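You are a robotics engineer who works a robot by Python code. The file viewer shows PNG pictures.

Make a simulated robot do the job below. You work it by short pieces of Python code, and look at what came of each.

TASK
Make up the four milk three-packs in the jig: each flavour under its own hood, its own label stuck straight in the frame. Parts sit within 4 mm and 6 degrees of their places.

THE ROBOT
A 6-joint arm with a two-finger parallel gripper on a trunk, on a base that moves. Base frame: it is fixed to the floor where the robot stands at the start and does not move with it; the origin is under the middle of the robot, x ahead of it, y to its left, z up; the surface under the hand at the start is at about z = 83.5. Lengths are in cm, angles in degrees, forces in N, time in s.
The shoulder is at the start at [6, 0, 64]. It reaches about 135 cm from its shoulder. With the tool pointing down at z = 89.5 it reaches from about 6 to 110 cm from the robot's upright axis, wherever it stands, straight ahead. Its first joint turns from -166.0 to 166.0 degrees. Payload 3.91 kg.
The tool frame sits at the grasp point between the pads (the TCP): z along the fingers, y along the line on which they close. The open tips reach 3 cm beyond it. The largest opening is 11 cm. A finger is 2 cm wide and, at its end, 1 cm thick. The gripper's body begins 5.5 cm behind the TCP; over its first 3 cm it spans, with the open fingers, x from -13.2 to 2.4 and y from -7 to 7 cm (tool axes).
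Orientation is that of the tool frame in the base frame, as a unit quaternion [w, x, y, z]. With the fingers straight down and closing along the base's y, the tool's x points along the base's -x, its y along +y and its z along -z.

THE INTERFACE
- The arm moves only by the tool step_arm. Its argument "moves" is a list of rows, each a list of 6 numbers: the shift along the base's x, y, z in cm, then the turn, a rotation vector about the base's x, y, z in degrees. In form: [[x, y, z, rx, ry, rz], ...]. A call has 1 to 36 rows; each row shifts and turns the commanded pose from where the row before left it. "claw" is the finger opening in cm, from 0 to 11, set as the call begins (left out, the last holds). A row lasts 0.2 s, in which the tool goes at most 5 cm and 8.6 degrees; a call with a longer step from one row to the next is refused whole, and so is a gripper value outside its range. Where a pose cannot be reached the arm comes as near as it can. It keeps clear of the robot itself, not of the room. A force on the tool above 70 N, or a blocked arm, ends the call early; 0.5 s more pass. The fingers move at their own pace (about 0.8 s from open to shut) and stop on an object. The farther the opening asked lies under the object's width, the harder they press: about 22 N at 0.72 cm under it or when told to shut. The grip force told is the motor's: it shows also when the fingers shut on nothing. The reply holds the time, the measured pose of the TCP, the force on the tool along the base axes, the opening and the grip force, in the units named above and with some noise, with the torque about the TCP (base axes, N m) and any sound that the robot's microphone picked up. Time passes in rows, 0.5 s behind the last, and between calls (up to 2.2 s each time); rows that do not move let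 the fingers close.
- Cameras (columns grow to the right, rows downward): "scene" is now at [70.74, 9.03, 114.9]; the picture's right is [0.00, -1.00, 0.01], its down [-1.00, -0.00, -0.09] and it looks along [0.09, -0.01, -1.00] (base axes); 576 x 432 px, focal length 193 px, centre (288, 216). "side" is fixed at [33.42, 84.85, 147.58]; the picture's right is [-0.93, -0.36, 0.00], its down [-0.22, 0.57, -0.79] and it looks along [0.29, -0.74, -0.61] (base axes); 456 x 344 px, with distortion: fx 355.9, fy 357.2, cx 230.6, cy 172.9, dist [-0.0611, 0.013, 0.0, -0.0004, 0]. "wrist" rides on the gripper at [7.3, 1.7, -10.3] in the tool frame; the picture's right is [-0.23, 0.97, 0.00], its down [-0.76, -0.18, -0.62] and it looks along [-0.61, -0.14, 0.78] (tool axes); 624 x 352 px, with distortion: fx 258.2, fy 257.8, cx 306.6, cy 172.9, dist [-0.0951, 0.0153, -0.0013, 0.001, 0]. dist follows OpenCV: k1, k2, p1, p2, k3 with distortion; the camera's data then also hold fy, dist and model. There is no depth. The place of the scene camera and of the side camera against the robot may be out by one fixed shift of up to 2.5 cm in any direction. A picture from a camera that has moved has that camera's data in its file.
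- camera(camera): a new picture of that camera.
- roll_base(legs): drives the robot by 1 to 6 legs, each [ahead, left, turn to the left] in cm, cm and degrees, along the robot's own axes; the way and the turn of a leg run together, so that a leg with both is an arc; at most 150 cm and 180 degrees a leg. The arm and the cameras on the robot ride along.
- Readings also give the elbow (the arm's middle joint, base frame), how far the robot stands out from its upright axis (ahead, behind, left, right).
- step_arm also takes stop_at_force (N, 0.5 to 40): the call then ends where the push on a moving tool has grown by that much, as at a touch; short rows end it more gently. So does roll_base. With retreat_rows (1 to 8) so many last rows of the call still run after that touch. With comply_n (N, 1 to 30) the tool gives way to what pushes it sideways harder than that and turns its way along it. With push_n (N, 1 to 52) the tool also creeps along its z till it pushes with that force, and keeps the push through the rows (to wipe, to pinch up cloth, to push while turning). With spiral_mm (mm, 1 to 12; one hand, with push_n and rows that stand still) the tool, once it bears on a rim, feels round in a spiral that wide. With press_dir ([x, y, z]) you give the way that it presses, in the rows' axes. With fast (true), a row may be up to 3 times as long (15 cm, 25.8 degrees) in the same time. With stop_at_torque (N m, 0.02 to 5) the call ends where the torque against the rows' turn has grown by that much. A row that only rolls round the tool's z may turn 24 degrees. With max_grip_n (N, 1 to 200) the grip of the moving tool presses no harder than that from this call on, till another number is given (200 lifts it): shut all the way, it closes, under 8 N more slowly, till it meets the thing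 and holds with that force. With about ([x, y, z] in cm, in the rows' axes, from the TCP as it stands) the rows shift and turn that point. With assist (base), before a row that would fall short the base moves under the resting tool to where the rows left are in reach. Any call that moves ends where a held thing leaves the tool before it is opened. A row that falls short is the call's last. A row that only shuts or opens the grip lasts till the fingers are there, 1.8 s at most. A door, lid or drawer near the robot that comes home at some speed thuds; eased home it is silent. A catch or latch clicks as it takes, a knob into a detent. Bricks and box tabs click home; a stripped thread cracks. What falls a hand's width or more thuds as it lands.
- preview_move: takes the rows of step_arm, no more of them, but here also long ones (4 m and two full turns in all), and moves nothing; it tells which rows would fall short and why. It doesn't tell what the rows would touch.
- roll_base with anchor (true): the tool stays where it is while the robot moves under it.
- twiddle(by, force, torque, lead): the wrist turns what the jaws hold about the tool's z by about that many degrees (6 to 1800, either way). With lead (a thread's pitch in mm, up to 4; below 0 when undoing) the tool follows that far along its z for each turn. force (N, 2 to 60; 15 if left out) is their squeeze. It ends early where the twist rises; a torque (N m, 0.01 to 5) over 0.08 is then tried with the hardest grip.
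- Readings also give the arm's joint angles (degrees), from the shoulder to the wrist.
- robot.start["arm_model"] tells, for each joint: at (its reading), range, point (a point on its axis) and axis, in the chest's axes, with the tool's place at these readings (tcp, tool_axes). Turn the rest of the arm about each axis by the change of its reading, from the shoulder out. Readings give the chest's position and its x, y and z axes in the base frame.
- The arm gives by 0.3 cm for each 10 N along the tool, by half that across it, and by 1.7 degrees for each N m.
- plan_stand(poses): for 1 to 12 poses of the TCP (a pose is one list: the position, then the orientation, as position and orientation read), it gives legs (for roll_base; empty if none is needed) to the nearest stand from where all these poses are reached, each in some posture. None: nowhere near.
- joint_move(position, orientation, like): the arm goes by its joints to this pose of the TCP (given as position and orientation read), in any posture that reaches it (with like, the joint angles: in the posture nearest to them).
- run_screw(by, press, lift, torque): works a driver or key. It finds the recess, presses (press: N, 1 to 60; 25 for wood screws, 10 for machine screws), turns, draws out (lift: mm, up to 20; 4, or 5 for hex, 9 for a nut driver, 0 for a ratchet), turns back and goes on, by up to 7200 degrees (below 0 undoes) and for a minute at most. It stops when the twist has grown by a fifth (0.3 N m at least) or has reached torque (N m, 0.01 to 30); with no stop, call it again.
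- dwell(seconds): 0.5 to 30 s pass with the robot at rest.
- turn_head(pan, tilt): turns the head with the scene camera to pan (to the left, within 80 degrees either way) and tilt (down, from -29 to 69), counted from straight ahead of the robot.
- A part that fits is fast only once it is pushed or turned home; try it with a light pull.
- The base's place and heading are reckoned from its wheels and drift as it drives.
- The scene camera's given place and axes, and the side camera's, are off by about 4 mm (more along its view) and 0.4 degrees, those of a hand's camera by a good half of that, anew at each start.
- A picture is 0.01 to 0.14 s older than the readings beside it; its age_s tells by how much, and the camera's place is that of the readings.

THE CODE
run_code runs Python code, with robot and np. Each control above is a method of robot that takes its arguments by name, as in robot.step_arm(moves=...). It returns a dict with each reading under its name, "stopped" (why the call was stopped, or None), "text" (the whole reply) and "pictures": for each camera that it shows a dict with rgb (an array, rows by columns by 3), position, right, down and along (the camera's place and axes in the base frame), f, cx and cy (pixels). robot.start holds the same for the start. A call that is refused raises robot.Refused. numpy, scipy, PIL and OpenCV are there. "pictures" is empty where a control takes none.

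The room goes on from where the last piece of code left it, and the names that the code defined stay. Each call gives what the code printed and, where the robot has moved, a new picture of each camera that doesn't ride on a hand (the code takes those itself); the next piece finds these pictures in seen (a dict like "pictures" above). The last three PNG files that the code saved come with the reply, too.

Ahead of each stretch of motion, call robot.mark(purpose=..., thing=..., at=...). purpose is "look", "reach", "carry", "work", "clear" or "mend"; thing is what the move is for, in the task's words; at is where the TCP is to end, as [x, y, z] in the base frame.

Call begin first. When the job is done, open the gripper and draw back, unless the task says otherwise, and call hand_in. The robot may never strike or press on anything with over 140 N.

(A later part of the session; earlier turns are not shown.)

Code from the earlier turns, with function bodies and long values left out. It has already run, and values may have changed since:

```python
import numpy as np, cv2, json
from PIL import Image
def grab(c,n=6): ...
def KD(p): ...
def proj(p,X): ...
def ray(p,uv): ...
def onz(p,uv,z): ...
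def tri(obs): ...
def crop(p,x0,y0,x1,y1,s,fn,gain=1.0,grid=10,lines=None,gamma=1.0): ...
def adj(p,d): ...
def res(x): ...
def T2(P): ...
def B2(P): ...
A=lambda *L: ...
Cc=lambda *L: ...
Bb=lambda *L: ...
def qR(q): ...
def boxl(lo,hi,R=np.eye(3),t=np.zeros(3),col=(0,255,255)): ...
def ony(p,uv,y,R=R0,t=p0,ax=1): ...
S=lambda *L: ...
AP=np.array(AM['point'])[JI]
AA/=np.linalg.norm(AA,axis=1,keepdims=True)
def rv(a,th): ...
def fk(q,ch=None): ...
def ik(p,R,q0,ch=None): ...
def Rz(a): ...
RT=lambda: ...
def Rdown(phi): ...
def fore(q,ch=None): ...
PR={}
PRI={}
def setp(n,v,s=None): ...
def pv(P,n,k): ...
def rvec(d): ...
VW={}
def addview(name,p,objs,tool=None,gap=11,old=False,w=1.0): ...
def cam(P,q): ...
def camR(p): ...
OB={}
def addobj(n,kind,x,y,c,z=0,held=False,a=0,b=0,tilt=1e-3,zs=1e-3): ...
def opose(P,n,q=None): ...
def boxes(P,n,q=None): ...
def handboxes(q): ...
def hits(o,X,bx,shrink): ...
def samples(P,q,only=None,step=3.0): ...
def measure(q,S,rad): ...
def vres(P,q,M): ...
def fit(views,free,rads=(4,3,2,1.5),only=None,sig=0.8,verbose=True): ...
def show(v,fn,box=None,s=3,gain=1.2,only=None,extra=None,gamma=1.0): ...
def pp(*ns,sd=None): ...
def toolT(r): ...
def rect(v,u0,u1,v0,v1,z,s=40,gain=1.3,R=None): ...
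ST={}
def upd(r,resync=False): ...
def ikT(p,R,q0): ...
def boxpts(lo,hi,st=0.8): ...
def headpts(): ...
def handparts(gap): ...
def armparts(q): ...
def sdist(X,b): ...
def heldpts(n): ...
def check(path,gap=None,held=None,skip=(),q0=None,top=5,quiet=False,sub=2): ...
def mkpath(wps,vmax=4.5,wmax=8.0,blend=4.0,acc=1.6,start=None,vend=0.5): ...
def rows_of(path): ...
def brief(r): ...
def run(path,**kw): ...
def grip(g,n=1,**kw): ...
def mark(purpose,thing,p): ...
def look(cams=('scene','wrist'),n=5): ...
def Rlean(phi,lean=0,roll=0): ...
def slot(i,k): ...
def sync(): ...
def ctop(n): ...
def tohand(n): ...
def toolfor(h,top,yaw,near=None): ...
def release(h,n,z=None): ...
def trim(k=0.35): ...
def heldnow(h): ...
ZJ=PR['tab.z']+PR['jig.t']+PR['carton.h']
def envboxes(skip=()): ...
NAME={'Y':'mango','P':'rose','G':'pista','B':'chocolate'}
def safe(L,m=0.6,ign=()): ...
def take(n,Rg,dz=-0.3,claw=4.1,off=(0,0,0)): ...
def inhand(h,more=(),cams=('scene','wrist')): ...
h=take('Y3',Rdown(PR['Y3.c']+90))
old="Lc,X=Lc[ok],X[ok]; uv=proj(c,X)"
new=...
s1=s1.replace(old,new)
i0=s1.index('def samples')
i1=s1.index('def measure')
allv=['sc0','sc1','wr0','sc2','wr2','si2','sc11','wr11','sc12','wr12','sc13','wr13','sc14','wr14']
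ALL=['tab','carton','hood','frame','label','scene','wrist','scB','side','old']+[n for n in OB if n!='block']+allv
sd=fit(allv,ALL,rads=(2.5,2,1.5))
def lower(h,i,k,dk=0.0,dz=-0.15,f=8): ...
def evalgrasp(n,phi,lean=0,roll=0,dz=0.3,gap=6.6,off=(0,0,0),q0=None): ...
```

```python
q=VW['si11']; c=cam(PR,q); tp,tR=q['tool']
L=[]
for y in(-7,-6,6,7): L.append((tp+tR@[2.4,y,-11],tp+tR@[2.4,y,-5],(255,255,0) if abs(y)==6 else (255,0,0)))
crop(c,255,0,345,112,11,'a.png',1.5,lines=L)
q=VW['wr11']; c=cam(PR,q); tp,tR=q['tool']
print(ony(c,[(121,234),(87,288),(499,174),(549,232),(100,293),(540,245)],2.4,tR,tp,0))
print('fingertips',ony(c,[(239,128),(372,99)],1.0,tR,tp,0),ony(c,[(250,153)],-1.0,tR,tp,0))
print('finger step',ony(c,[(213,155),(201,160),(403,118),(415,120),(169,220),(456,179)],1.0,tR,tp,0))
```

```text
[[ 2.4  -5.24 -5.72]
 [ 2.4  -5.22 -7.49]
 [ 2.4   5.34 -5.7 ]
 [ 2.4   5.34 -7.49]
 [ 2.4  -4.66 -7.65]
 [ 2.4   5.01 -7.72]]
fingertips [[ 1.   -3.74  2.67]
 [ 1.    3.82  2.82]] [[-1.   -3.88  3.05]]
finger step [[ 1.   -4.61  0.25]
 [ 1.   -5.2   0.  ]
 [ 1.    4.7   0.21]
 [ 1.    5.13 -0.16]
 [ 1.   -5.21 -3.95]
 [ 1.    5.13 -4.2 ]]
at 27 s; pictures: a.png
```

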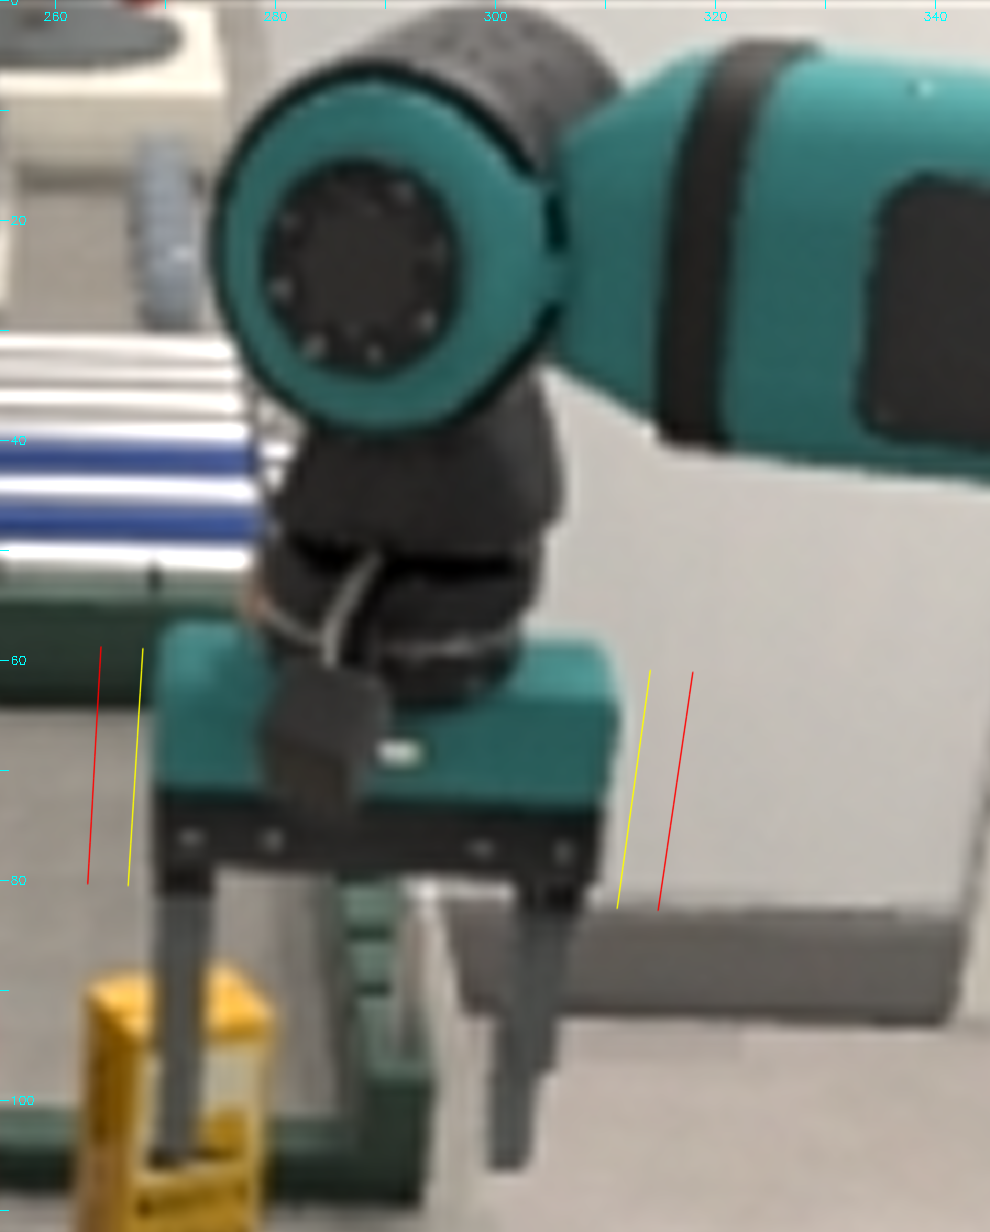

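```python
_hp0=handparts
def handparts(gap):
    H=_hp0(gap); H['body']=(np.vstack([boxpts((-2.4,-5.45,-10.3),(2.4,5.45,-5.5),1.0),boxpts((-4.6,-2.5,-10.3),(-2.4,2.5,-6.5),1.0)]),0); return H
_ap0=armparts
def armparts(q):
    A_=_ap0(q); Ts=fk(q)[2]; w=T2(Ts[3][0]@AP[4]+Ts[3][1])[0]; a=T2(Ts[3][0]@AA[3])[0]; j5=T2(Ts[3][0]@AA[4])[0]; b=np.cross(a,j5)
    an=np.linspace(0,2*np.pi,20,endpoint=False)
    A_['wrist']=(np.array([w+k*j5+rr*(np.cos(t)*a+np.sin(t)*b) for t in an for k,rr in((-5.2,3.6),(-3.8,4.8),(0,4.8),(3.8,4.8),(5.2,3.6))]),0)
    return A_
def letgo(h,n,g):
    release(h,n); mark('clear',NAME[n[0]]+(' carton' if OB[h]['kind']=='carton' else ' hood'),ST['p']+[0,0,7]); return grip(g)
letgo(h,'Y3p',6.8)
Rg=Rlean(55.4,10)
path=mkpath([(ST['cp']+[0,0,10],ST['cR'],5),(np.array([68,-3,116.5]),Rdown(110),8),(np.array([87.5,-9.5,116.5]),Rg)]); L,_,_=check(path,6.8,top=7); safe(L,0.8)
print(robot.preview_move(moves=rows_of(path))['text'])
mark('reach','mango carton',ctop('Y1'))
r=run(path); trim()
ids=look(('scene','wrist','side'))
show(ids[0],'a.png');show(ids[1],'b.png')
```

```text
set at [51.63  5.31 95.96] 89.7
t=27.9 p=[51.64  5.27 95.53] dp=[-0.13  0.12 -0.03] dR=[ 0.04 -0.11 -0.07] F=[-1.18  0.57 -0.3 ] Tq=[0.03 0.02 0.02] gap=6.78 gf=0.1 stopped=None
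    ['mean force: [0.42, -0.3, 0.0]', "joints allow a turn about the tool's z of: [150.0, -190.0]"]
rows 21 ikerr 0.00 qend [-14.  17.  60.   9.  98. 123.] limit margin [127.  67.  29. 155.  16.  49.] max dq [2. 3. 5. 1. 4. 7.]
    fingers-Y3p 0.9@0; fingers-Y2p 1.4@0; fingers-sign 3.4@18; body-Y3p 5.0@0; body-Y2p 5.0@0; head-Y3p 5.1@0; fingers-jig12 5.7@0
every row is in reach
t=33.2 p=[ 87.53  -9.34 116.34] dp=[ 0.03  0.16 -0.16] dR=[-0.24  0.06  0.36] F=[-0.32 -0.01 -0.4 ] Tq=[ 0.    0.01 -0.01] gap=6.78 gf=0.1 stopped=None
    ["joints allow a turn about the tool's z of: [40.0, -290.0]"]
at 33 s; pictures: scene, side, a.png, b.png
```

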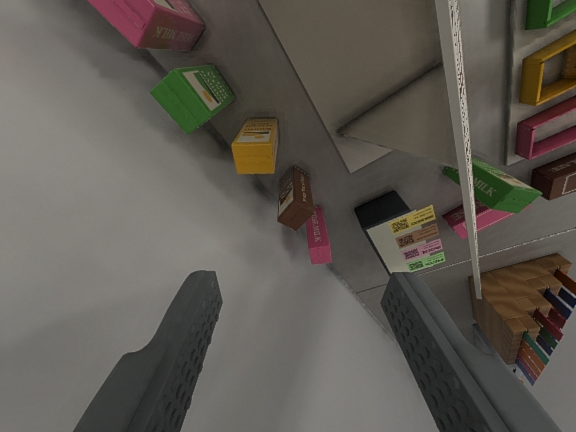

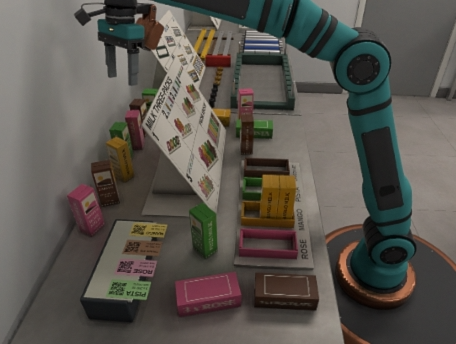

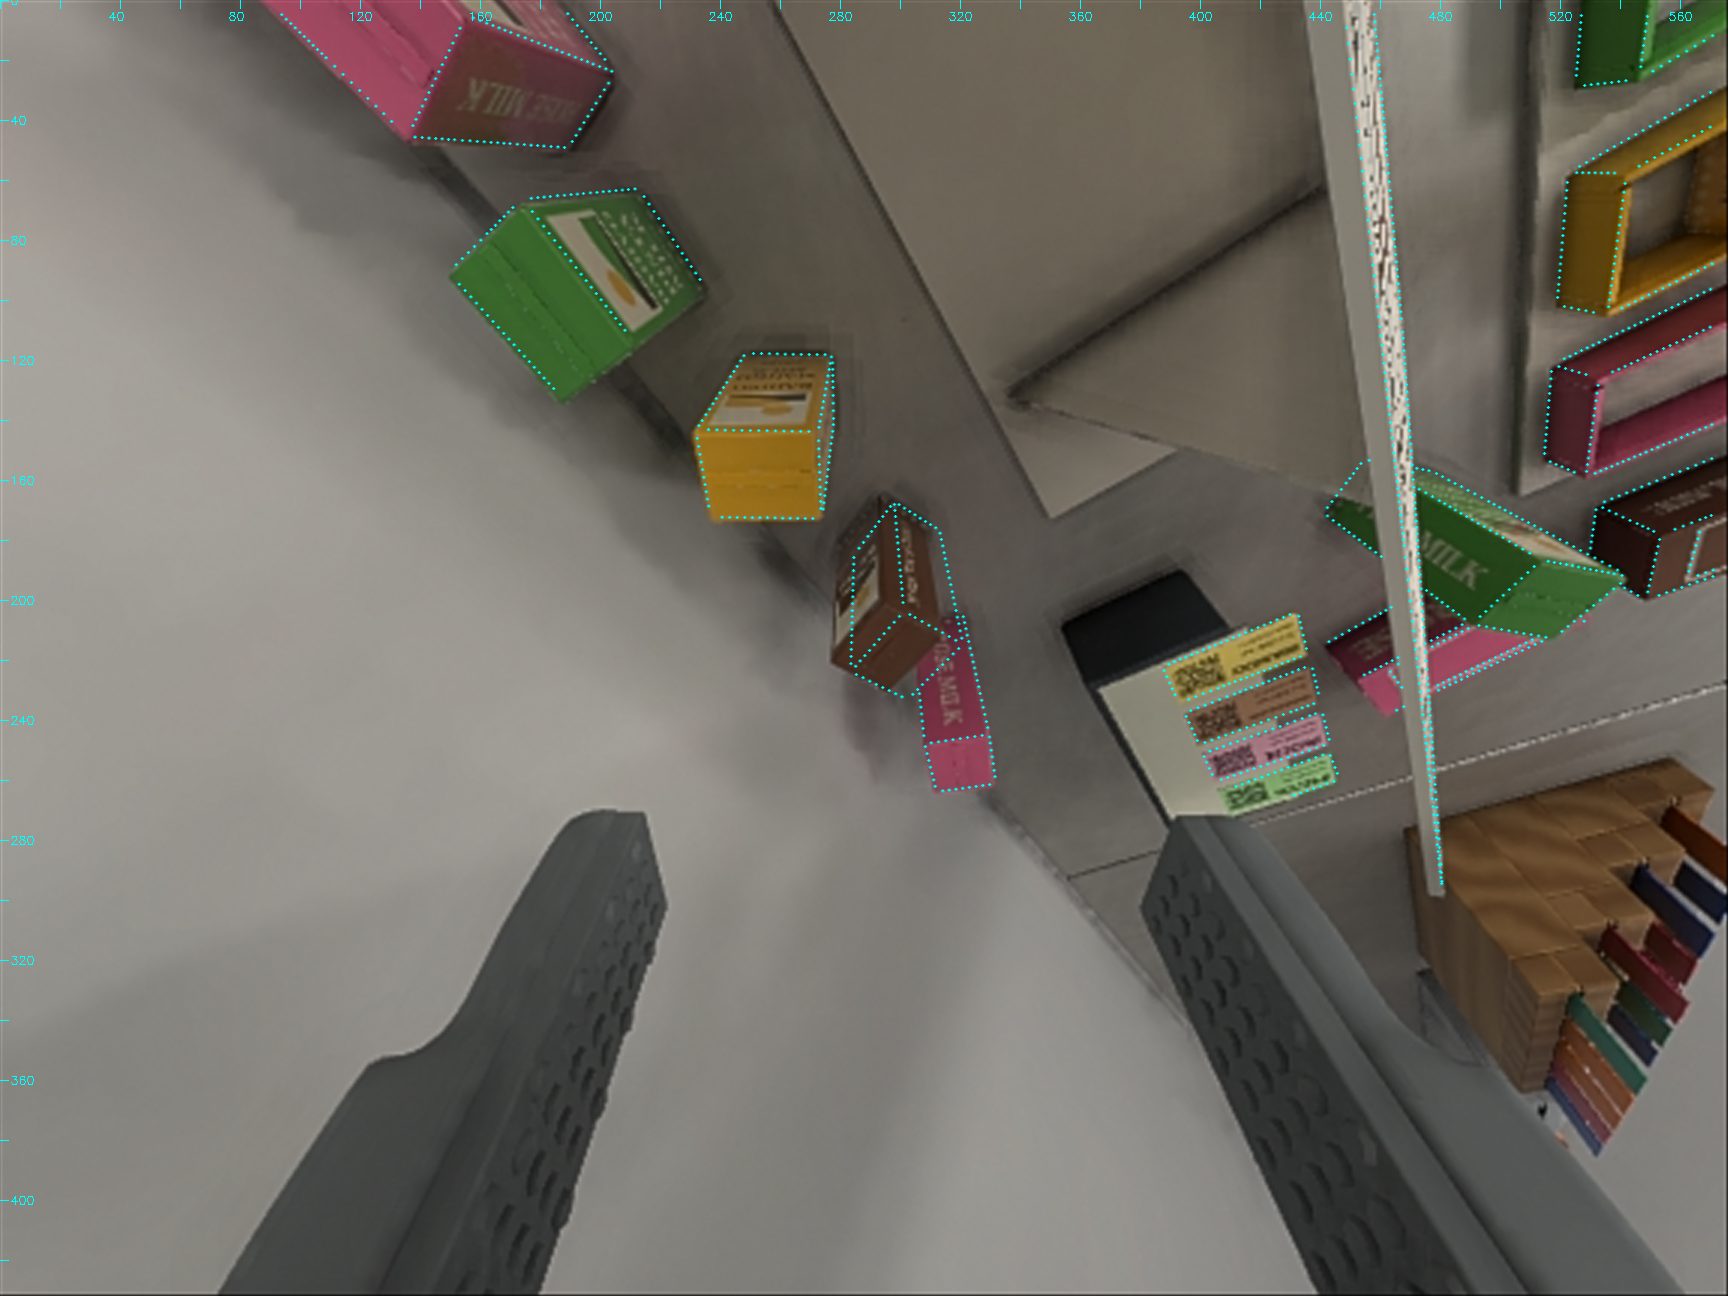

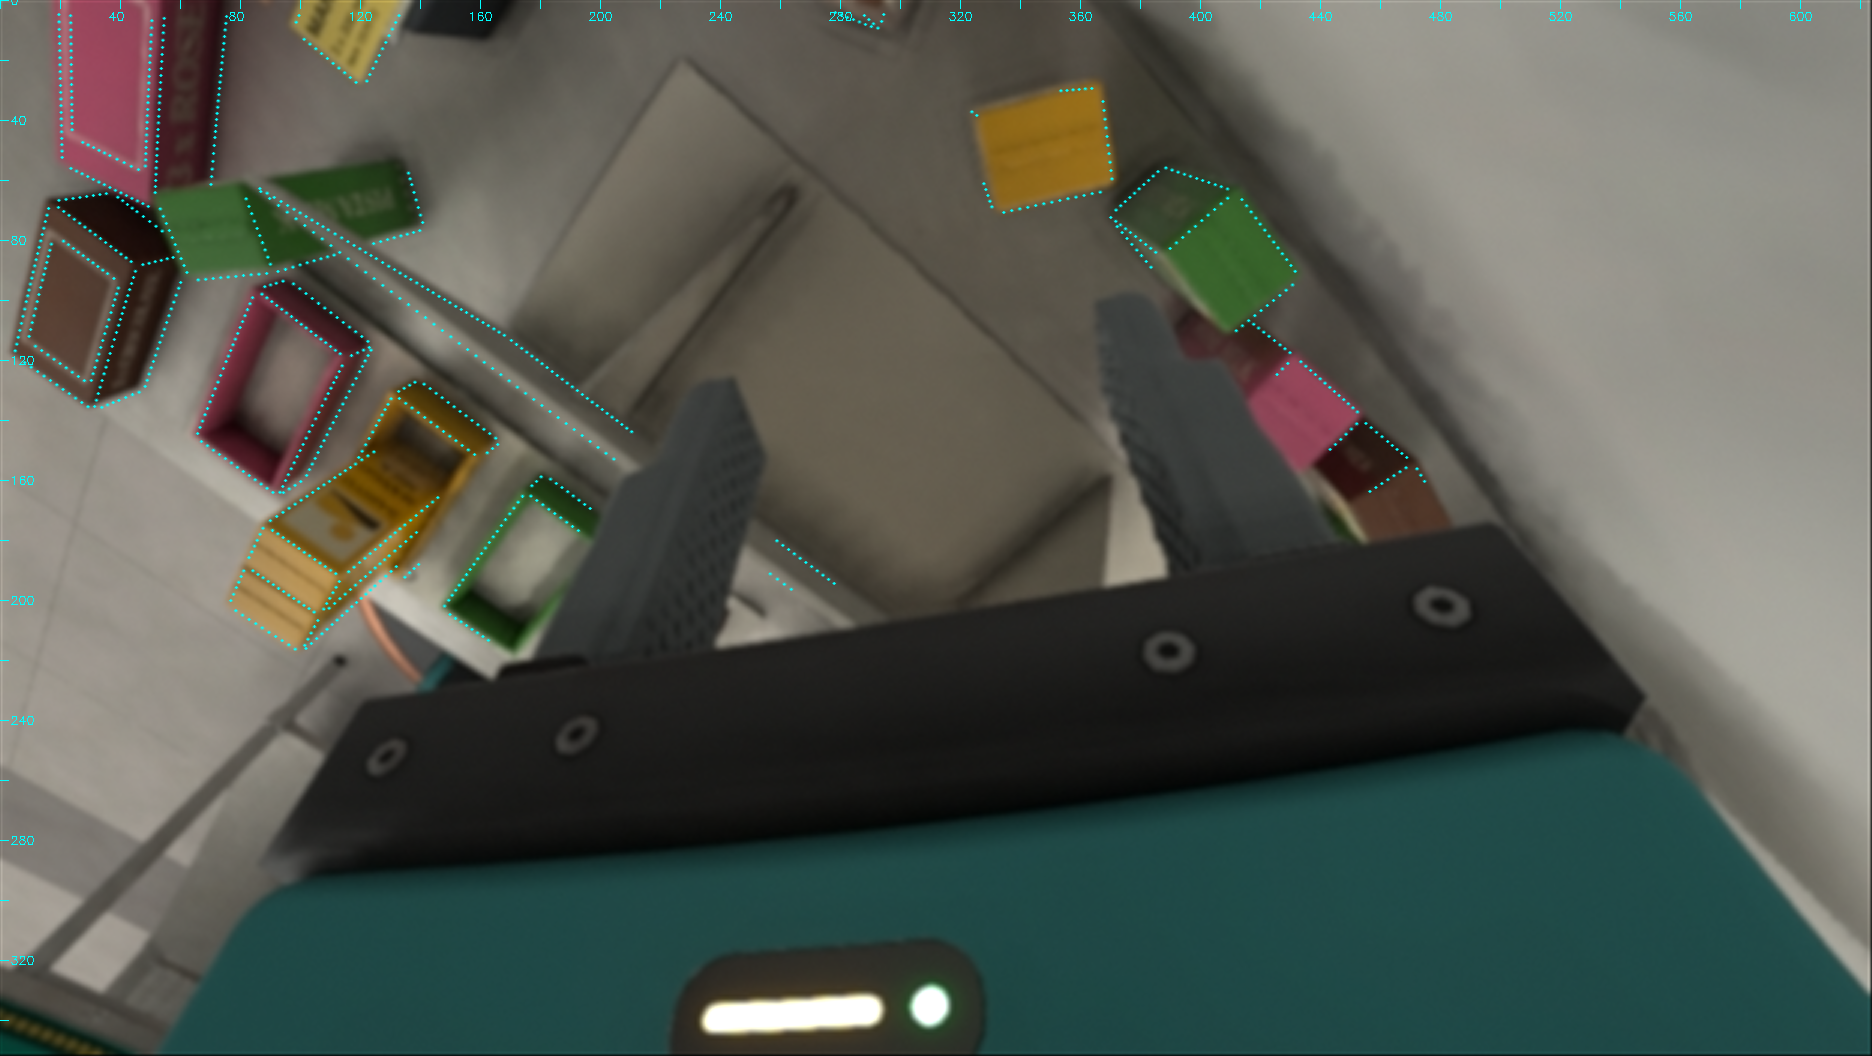

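```python
setp('B1.y',0.8,3);setp('B1.x',93.6,3);setp('B1.c',22,20)
vs=ids[:2]+['si2']
sd=fit(vs,['P1','B1','Y1','G1','P2','B2','LY','LB','LP','LG','sign']+ids[:2],rads=(4,3,2,1.5)); pp('P1','B1','Y1','G1','P2','B2','LY','LB','LP','LG','sign',*ids[:2],sd=sd)
zt=PR['tab.z']
Image.fromarray(np.vstack([rect(v,95,106,-30,50,zt,s=22,gain=1.8) for v in(ids[0],ids[1],'si2','wr0','wr12')])).save('a.png')
for v in(ids[0],ids[1],'si2','wr0'): print(v,cam(PR,VW[v])['position'])
show(ids[0],'b.png',(120,0,480,300),5,gain=1.5)
c1=cam(PR,VW[ids[0]]);c2=cam(PR,VW[ids[1]])
print('fin',onz(c1,[(336,133),(441,62)],83.9),onz(c2,[(265,62),(369,158)],83.9),tri([(c1,(456,167)),(c2,(192,131))]))
```

```text
fit {'sc15': (906, 0.19), 'wr15': (622, 0.22), 'si2': (1141, 0.18)}
P1 x=94.55(0.03) y=10.85(0.05) c=68.21(0.94)
B1 x=93.47(0.04) y=0.62(0.06) c=24.79(1.00)
Y1 x=92.89(0.02) y=-9.75(0.02) c=-33.01(0.57)
G1 x=95.21(0.02) y=-18.33(0.03) c=87.14(0.51)
P2 x=93.27(0.03) y=-25.86(0.03) c=97.82(0.42)
B2 x=93.87(0.09) y=-33.93(0.10) c=82.53(2.67)
LY x=78.04(0.03) y=16.87(0.03) c=-0.08(0.79)
LB x=78.01(0.05) y=21.86(0.04) c=-0.16(0.96)
LP x=78.02(0.05) y=26.88(0.04) c=0.10(0.97)
LG x=78.00(0.05) y=32.08(0.04) c=4.62(1.04)
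sign x=64.87(0.06) y=-15.76(0.15) c=1.08(0.08) e=59.98(0.06) z0=83.96(0.11) h=30.01(0.14) w=42.36(0.29)
sc15 x=-0.05(0.02) y=-0.04(0.02) z=-0.01(0.02) a=-0.06(0.03) b=0.03(0.03) c=0.04(0.03)
wr15 x=-0.03(0.03) y=-0.05(0.03) z=-0.06(0.03) a=0.14(0.04) b=-0.10(0.03) c=0.01(0.03)
sc15 [ 84.03 -15.42 117.59]
wr15 [ 91.71  -5.91 127.67]
si2 [ 56.64  69.07 147.14]
wr0 [ 52.49  -4.77 123.52]
fin [[82.86 -2.74 83.9 ]
 [67.04 -3.36 83.9 ]] [[ 82.88  -2.73  83.9 ]
 [ 83.16 -27.6   83.9 ]] (array([ 76.85,  -2.76, 103.76]), [array([ 1.6, -0.1]), array([ 0.7, -0.6])])
at 33 s; pictures: a.png, b.png
```

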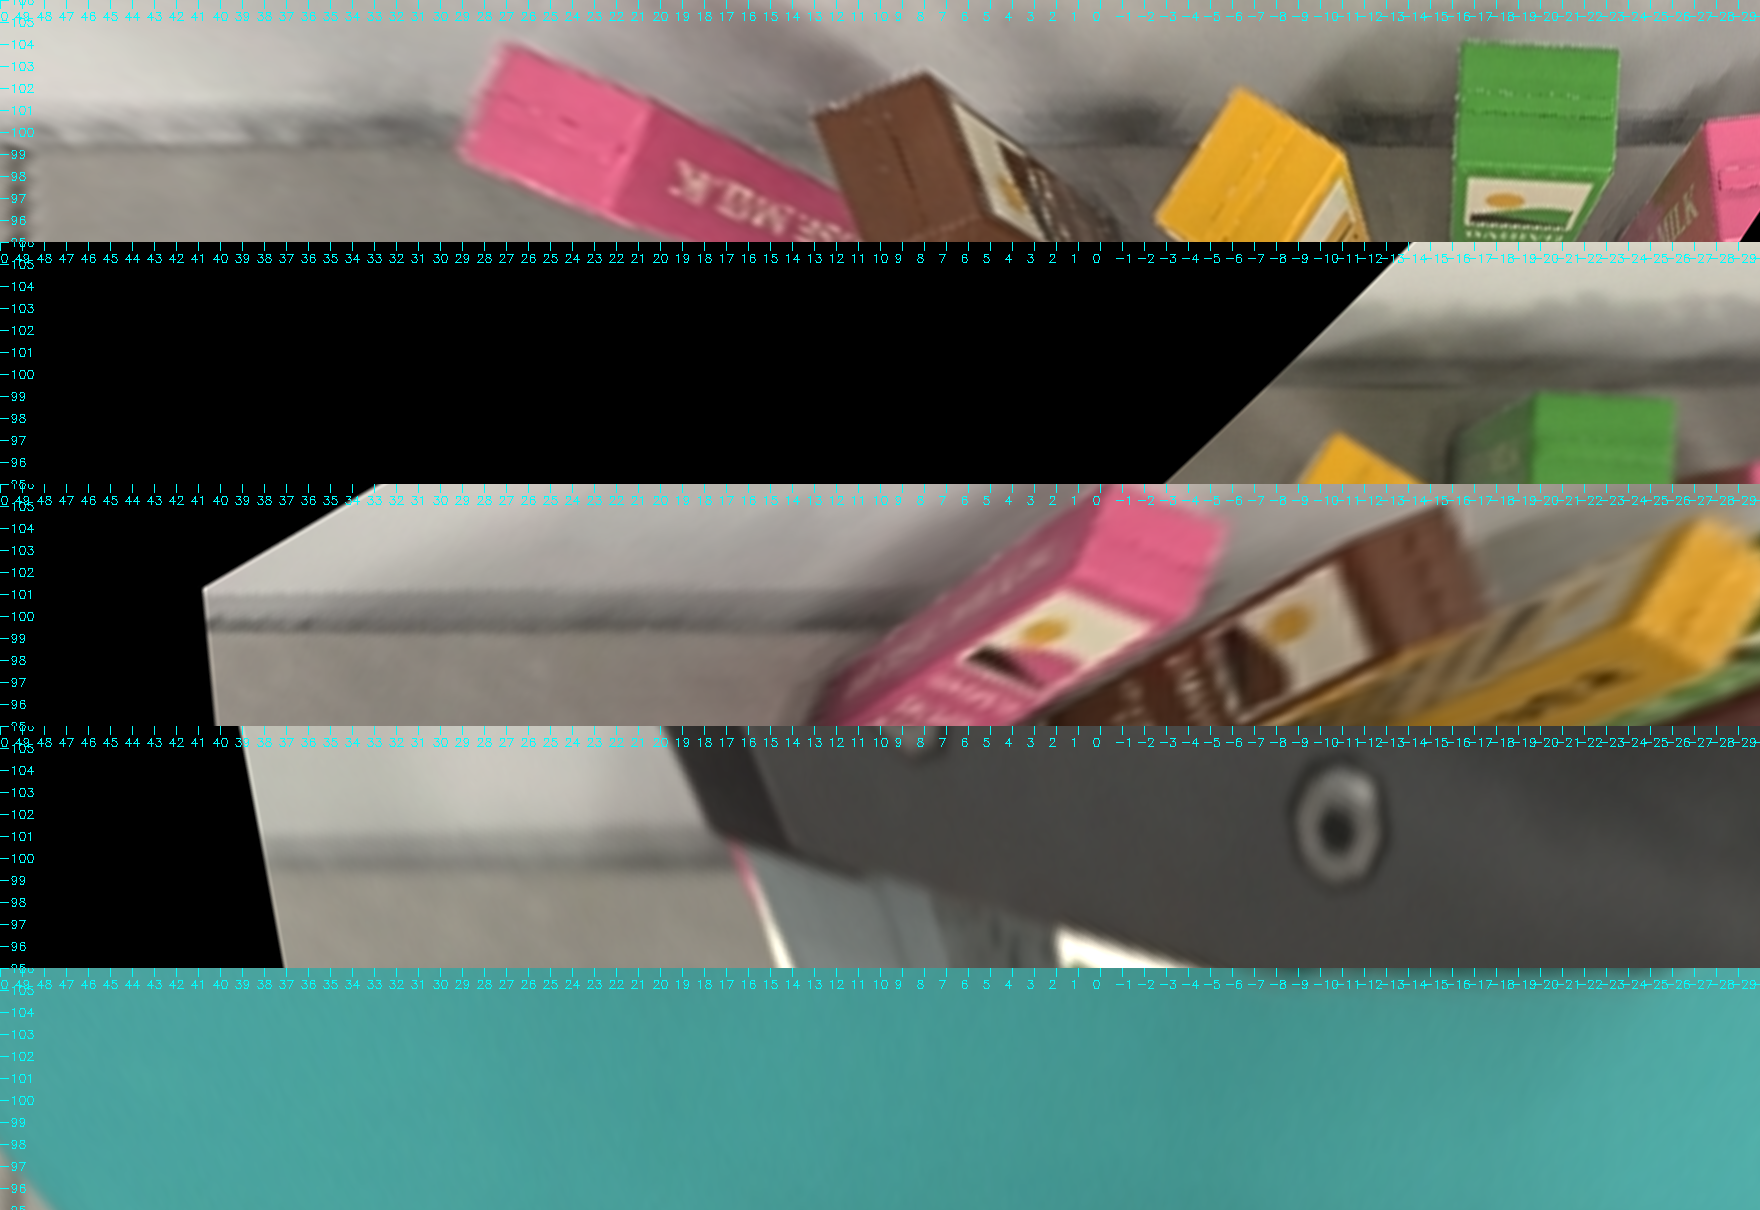

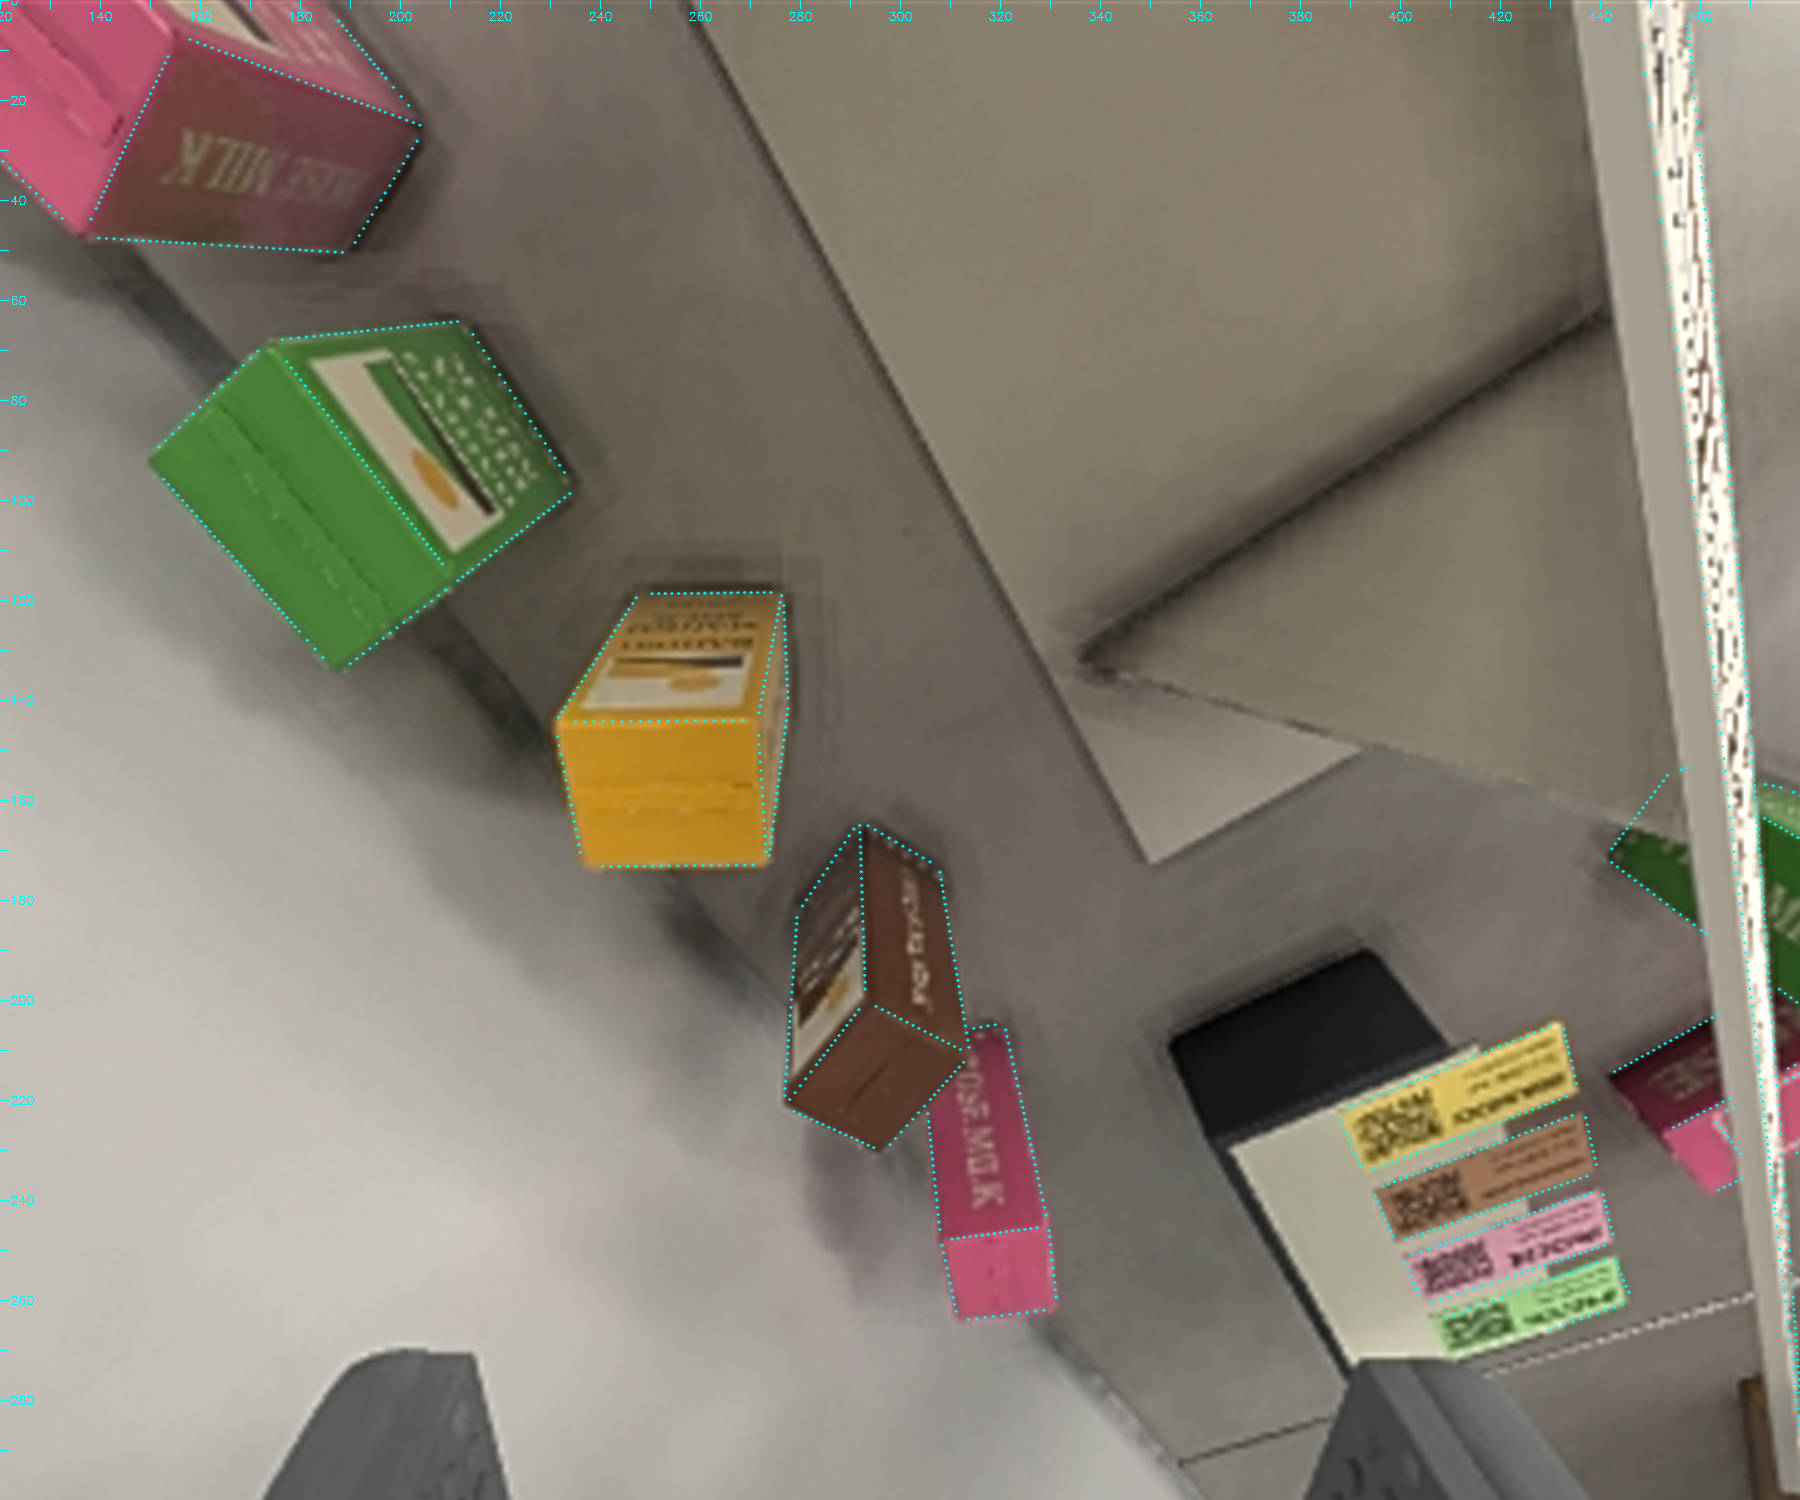

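```python
WALL=101.0
_env1=envboxes
def envboxes(skip=()):
    E=_env1(skip); del E['stand']
    d=np.array([76.8-83.1,0,103.8-83.9]); Ln=np.linalg.norm(d); d/=Ln; nrm=np.array([d[2],0,-d[0]]); R=np.c_[nrm,[0,1,0],d]
    for k,v in enumerate((-2.6,-27.8)): E[f'fin{k}']=(R,np.array([83.1,v,83.9])+d*Ln/2-nrm*1.5,np.array([1.5,0.5,Ln/2]))
    E['standplate']=(np.eye(3),np.array([74,-15.5,83.6]),np.array([9.6,21.5,0.35]))
    return E
setp('LG.c',0,0.3); setp('LG.y',31.88,3)
for lean in(0,5,10,13,16): evalgrasp('Y1',57,lean,dz=0.3,gap=6.4)
for n,phis in[('P1',(68,248)),('P2',(98,278)),('B1',(115,295)),('B2',(84,264)),('G1',(87,267)),('G2',(88,268))]:
    for phi in phis:
        for lean in(0,10,-10): evalgrasp(n,phi,lean,gap=6.4 if n in('B1','G2') else 5.4)
```

```text
Y1 57 0 0 [-17.  22.  75.  -0.  84. 122.] 0.0 cam-wall -0.1@0; body-wall 2.2@0; forearm-sign 2.3@0; camarm-wall 2.4@0
Y1 57 5 0 [-15.  20.  76.   4.  81. 121.] 0.0 cam-wall 0.5@0; forearm-sign 2.2@0; body-wall 2.6@0; fingers-G1 2.7@0
Y1 57 10 0 [-14.  19.  78.   9.  78. 119.] 0.0 cam-wall 1.2@0; forearm-sign 1.9@0; fingers-G1 2.6@0; head-G1 2.8@0
Y1 57 13 0 [-13.  19.  79.  12.  76. 117.] 0.0 cam-wall 1.6@0; forearm-sign 1.7@0; fingers-G1 2.5@0; head-G1 2.5@0
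Y1 57 16 0 [-13.  18.  80.  15.  74. 116.] 0.0 forearm-sign 1.4@0; cam-wall 2.0@0; head-G1 2.3@0; fingers-G1 2.4@0
P1 68 0 0 [-31.  26.  68.  -0.  86. 125.] 0.0 cam-wall -0.5@0; body-wall 0.5@0; wrist-wall 0.9@1; camarm-wall 1.7@0
P1 68 10 0 [-28.  23.  72.   8.  79. 122.] 0.0 cam-wall 0.3@0; body-wall 1.0@0; forearm-sign 1.9@0; fingers-wall 2.2@0
P1 68 -10 0 [-33.  28.  64.  -8.  93. 127.] 0.0 cam-wall -1.3@0; wrist-wall -0.6@0; body-wall -0.3@0; camarm-wall 0.8@0
P1 248 0 0 [-31.  26.  68.  -0.  86. -55.] 0.0 head-wall -0.8@0; body-wall 0.5@0; wrist-wall 0.9@1; bracket-wall 2.0@0
P1 248 10 0 [-33.  28.  64.  -8.  93. -53.] 0.0 head-wall -1.4@0; wrist-wall -0.6@0; body-wall -0.3@0; bracket-wall 1.0@0
P1 248 -10 0 [-28.  23.  72.   8.  79. -58.] 0.0 head-wall -0.1@0; body-wall 1.0@0; forearm-sign 1.9@0; fingers-wall 2.2@0
P2 98 0 0 [-5. 24. 71.  0. 85. 70.] 0.0 body-wall 2.0@0; forearm-sign 2.1@0; wrist-wall 2.3@1; head-wall 2.7@0
P2 98 10 0 [-3. 25. 69.  9. 89. 67.] 0.0 wrist-wall 1.6@0; forearm-sign 1.7@0; body-wall 1.7@0; head-B2 2.3@0
P2 98 -10 0 [ -8.  23.  74. -10.  81.  74.] 0.0 forearm-sign 1.9@0; body-wall 2.2@0; wrist-wall 2.9@3; head-wall 3.0@0
P2 278 0 0 [  -5.   24.   71.    0.   85. -110.] 0.0 body-wall 2.0@0; forearm-sign 2.1@0; wrist-wall 2.3@1; fingers-wall 3.4@0
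P2 278 10 0 [  -8.   23.   74.  -10.   81. -106.] 0.0 forearm-sign 1.9@0; body-wall 2.2@0; head-G1 2.3@0; wrist-wall 2.9@3
P2 278 -10 0 [  -3.   25.   69.    9.   89. -113.] 0.0 wrist-wall 1.6@0; forearm-sign 1.7@0; body-wall 1.7@0; fingers-wall 3.2@0
B1 115 0 0 [-24.  23.  73.  -0.  84.  72.] 0.0 head-wall -0.1@0; body-wall 1.6@0; forearm-sign 2.2@0; wrist-wall 2.3@1
B1 115 10 0 [-21.  24.  71.   9.  88.  69.] 0.0 head-wall -0.8@0; body-wall 0.7@0; wrist-wall 0.8@3; bracket-wall 1.6@0
B1 115 -10 0 [-26.  22.  75. -10.  81.  76.] 0.0 head-wall 0.7@0; forearm-sign 1.9@0; body-wall 2.1@0; fingers-wall 2.9@0
B1 295 0 0 [ -24.   23.   73.   -0.   84. -108.] 0.0 body-wall 1.6@0; forearm-sign 2.2@0; wrist-wall 2.3@1; fingers-wall 2.7@0
B1 295 10 0 [ -26.   22.   75.  -10.   81. -104.] 0.0 forearm-sign 1.9@0; body-wall 2.1@0; head-P1 2.3@0; fingers-wall 2.9@0
B1 295 -10 0 [ -21.   24.   71.    9.   88. -111.] 0.0 body-wall 0.7@0; wrist-wall 0.8@3; forearm-sign 1.9@0; fingers-wall 2.2@0
B2 84 0 0 [-0. 27. 67.  0. 86. 79.] 0.0 wrist-wall 1.4@1; body-wall 1.5@0; forearm-sign 1.7@0; cam-wall 2.3@0
B2 84 10 0 [ 2. 28. 66. 10. 89. 76.] 0.0 forearm-sign 1.4@0; body-wall 1.6@0; wrist-wall 1.7@0; head-G2 2.3@0
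B2 84 -10 0 [ -3.  26.  68. -10.  84.  82.] 0.0 wrist-wall 1.1@3; body-wall 1.2@0; forearm-sign 1.6@0; cam-wall 2.1@0
B2 264 0 0 [  -0.   27.   67.    0.   86. -101.] 0.0 wrist-wall 1.4@1; body-wall 1.5@0; forearm-sign 1.7@0; head-wall 2.5@0
B2 264 10 0 [ -3.  26.  68. -10.  84. -98.] 0.0 wrist-wall 1.1@3; body-wall 1.2@0; forearm-sign 1.6@0; head-wall 2.3@0
B2 264 -10 0 [   2.   28.   66.   10.   89. -104.] 0.0 forearm-sign 1.4@0; body-wall 1.6@0; wrist-wall 1.7@0; head-wall 2.7@0
G1 87 0 0 [-11.  25.  70.  -0.  85.  87.] 0.0 body-wall 0.2@0; wrist-wall 0.6@1; cam-wall 1.4@0; fingers-wall 1.5@0
G1 87 10 0 [-8. 25. 70. 10. 86. 83.] 0.0 body-wall 0.3@0; wrist-wall 0.6@0; cam-wall 1.5@0; fingers-wall 1.5@0
G1 87 -10 0 [-13.  24.  71. -10.  85.  90.] 0.0 body-wall 0.1@0; wrist-wall 0.5@3; cam-wall 1.2@0; fingers-wall 1.5@0
G1 267 0 0 [-11.  25.  70.  -0.  85. -93.] 0.0 body-wall 0.2@0; wrist-wall 0.6@1; fingers-wall 1.5@0; head-wall 1.6@0
G1 267 10 0 [-13.  24.  71. -10.  85. -90.] 0.0 body-wall 0.1@0; wrist-wall 0.5@3; fingers-wall 1.5@0; head-wall 1.6@0
G1 267 -10 0 [ -8.  25.  70.  10.  86. -97.] 0.0 body-wall 0.3@0; wrist-wall 0.6@0; fingers-wall 1.5@0; head-wall 1.7@0
G2 88 0 0 [ 6. 28. 66.  0. 87. 69.] 0.0 head-sign2 -0.4@0; bracket-sign2 -0.1@0; forearm-sign 1.6@0; wrist-wall 3.4@1
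G2 88 10 0 [ 8. 29. 63.  9. 91. 67.] 0.0 head-sign2 -0.4@2; bracket-sign2 -0.3@0; wrist-sign2 2.0@0; forearm-sign 2.1@0
G2 88 -10 0 [  3.  26.  68. -10.  83.  73.] 0.0 head-sign2 0.3@1; forearm-sign 1.4@0; bracket-sign2 2.2@0; wrist-wall 3.3@3
G2 268 0 0 [   6.   28.   66.    0.   87. -111.] 0.0 cam-sign2 0.1@0; forearm-sign 1.6@0; camarm-sign2 2.2@0; wrist-wall 3.4@1
G2 268 10 0 [   3.   26.   68.  -10.   83. -107.] 0.0 forearm-sign 1.4@0; cam-sign2 1.9@0; head-B2 2.3@0; wrist-wall 3.3@3
G2 268 -10 0 [   8.   29.   63.    9.   91. -113.] 0.0 cam-sign2 -0.7@0; camarm-sign2 0.4@0; wrist-sign2 2.0@0; forearm-sign 2.1@0
at 33 s; pictures: none, as the robot has not moved
```

```python
Rg=Rlean(PR['Y1.c']+90,11); pg=ctop('Y1')+[0,0,0.4]-np.r_[Rg[:2,2]*1.5,0]
path=mkpath([(pg+[-0.3,0,8],Rg,4),(pg,Rg)],vmax=3.5); L,_,_=check(path,6.8,top=7); safe(L,0.7)
mark('reach','mango carton',pg)
r=run(path); assert not r['stopped']; trim()
r=grip(4.1); h=tohand('Y1')
ids=look(('scene','wrist','side')); 
sd=fit(ids[:2],[h,'G1','B1','P2']+ids[:2],rads=(4,2.5,1.5)); pp(h,'G1','B1','P2',*ids[:2]); heldnow(h)
show(ids[0],'a.png',s=2); show(ids[2],'b.png',(40,0,260,240),5)
def Rout(R,a): return rv(np.array([0,1.,0]),np.radians(-a))@R    # fingers swing toward +u
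tgt=np.r_[slot(1,4.3),ZJ]
p1,R1=toolfor(h,tgt+[0,0,3.8],90+PR['jig.c'],Rdown(180))
path=mkpath([(ST['cp']+[-0.5,0,4],ST['cR'],3),(np.array([87,-8.5,116]),Rout(Rlean(70,5),6),5),(np.array([83.5,-6,124.3]),Rout(Rdown(88),12),3),(np.array([73,-2,124.3]),Rout(Rdown(120),10),4),(np.array([60.5,3.5,110]),R1,6),(p1+[0.6,0,3],R1,2),(p1,R1)]); L,_,_=check(path,4.77,held=h,top=9,skip=('table',))
print(robot.preview_move(moves=rows_of(path)[:36])['text'])
```

```text
rows 9 ikerr 0.00 qend [-14.  19.  78.  10.  77. 118.] limit margin [150.  99.  58. 154.  17.  49.] max dq [0. 1. 3. 0. 3. 1.]
    fingers-Y1 1.0@7; cam-wall 1.3@9; forearm-sign 2.0@9; head-sign 2.2@5; fingers-G1 2.5@9; head-G1 2.8@9; body-wall 3.0@9
t=35.5 p=[92.6  -9.95 95.63] dp=[-0.14  0.04 -0.05] dR=[-0.12  0.16 -0.35] F=[ 0.89 -0.17 -0.5 ] Tq=[-0.03 -0.02  0.02] gap=6.78 gf=0.1 stopped=None
    ["joints allow a turn about the tool's z of: [50.0, -290.0]"]
t=36.6 p=[92.59 -9.92 95.64] dp=[-0.1   0.05 -0.02] dR=[-0.02  0.24 -0.12] F=[0.25 0.13 0.2 ] Tq=[0.01 0.01 0.01] gap=4.79 gf=21.9 stopped=None
    ['mean force: [0.0, -0.55, 0.0]', "joints allow a turn about the tool's z of: [50.0, -290.0]"]
in hand [ 0.24 -0.17 -0.42] -89.7 [-0.22 10.79 -0.02]
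fit {'sc16': (419, 0.31), 'wr16': (109, 0.26)}
Y1h x=0.26 y=0.03 c=-89.59 z=-0.43 a=-0.43 b=10.07
G1 x=95.20 y=-18.28 c=86.87
B1 x=93.49 y=0.60 c=30.08
P2 x=92.70 y=-25.36 c=98.00
sc16 x=-0.06 y=-0.01 z=0.00 a=-0.05 b=-0.03 c=-0.01
wr16 x=0.02 y=-0.06 z=-0.01 a=0.05 b=-0.07 c=0.10
held top [92.74 -9.62 95.27] bottom [92.86 -9.52 83.43] yaw -32.9
rows 24 ikerr 0.00 qend [-34.  -9. 107.   3.  92.  17.] limit margin [130.  75.  40. 154.  14.  54.] max dq [2. 3. 5. 2. 4. 7.]
    held-Y3p 0.7@24; held-jig10 1.2@24; held-jig12 1.2@24; held-jig13 1.2@24; cam-wall 1.3@0; head-sign 1.6@3; held-sign 1.6@9.5; fingers-Y3p 1.9@24; forearm-sign 2.0@0
every row is in reach
at 37 s; pictures: scene, side, a.png, b.png
```

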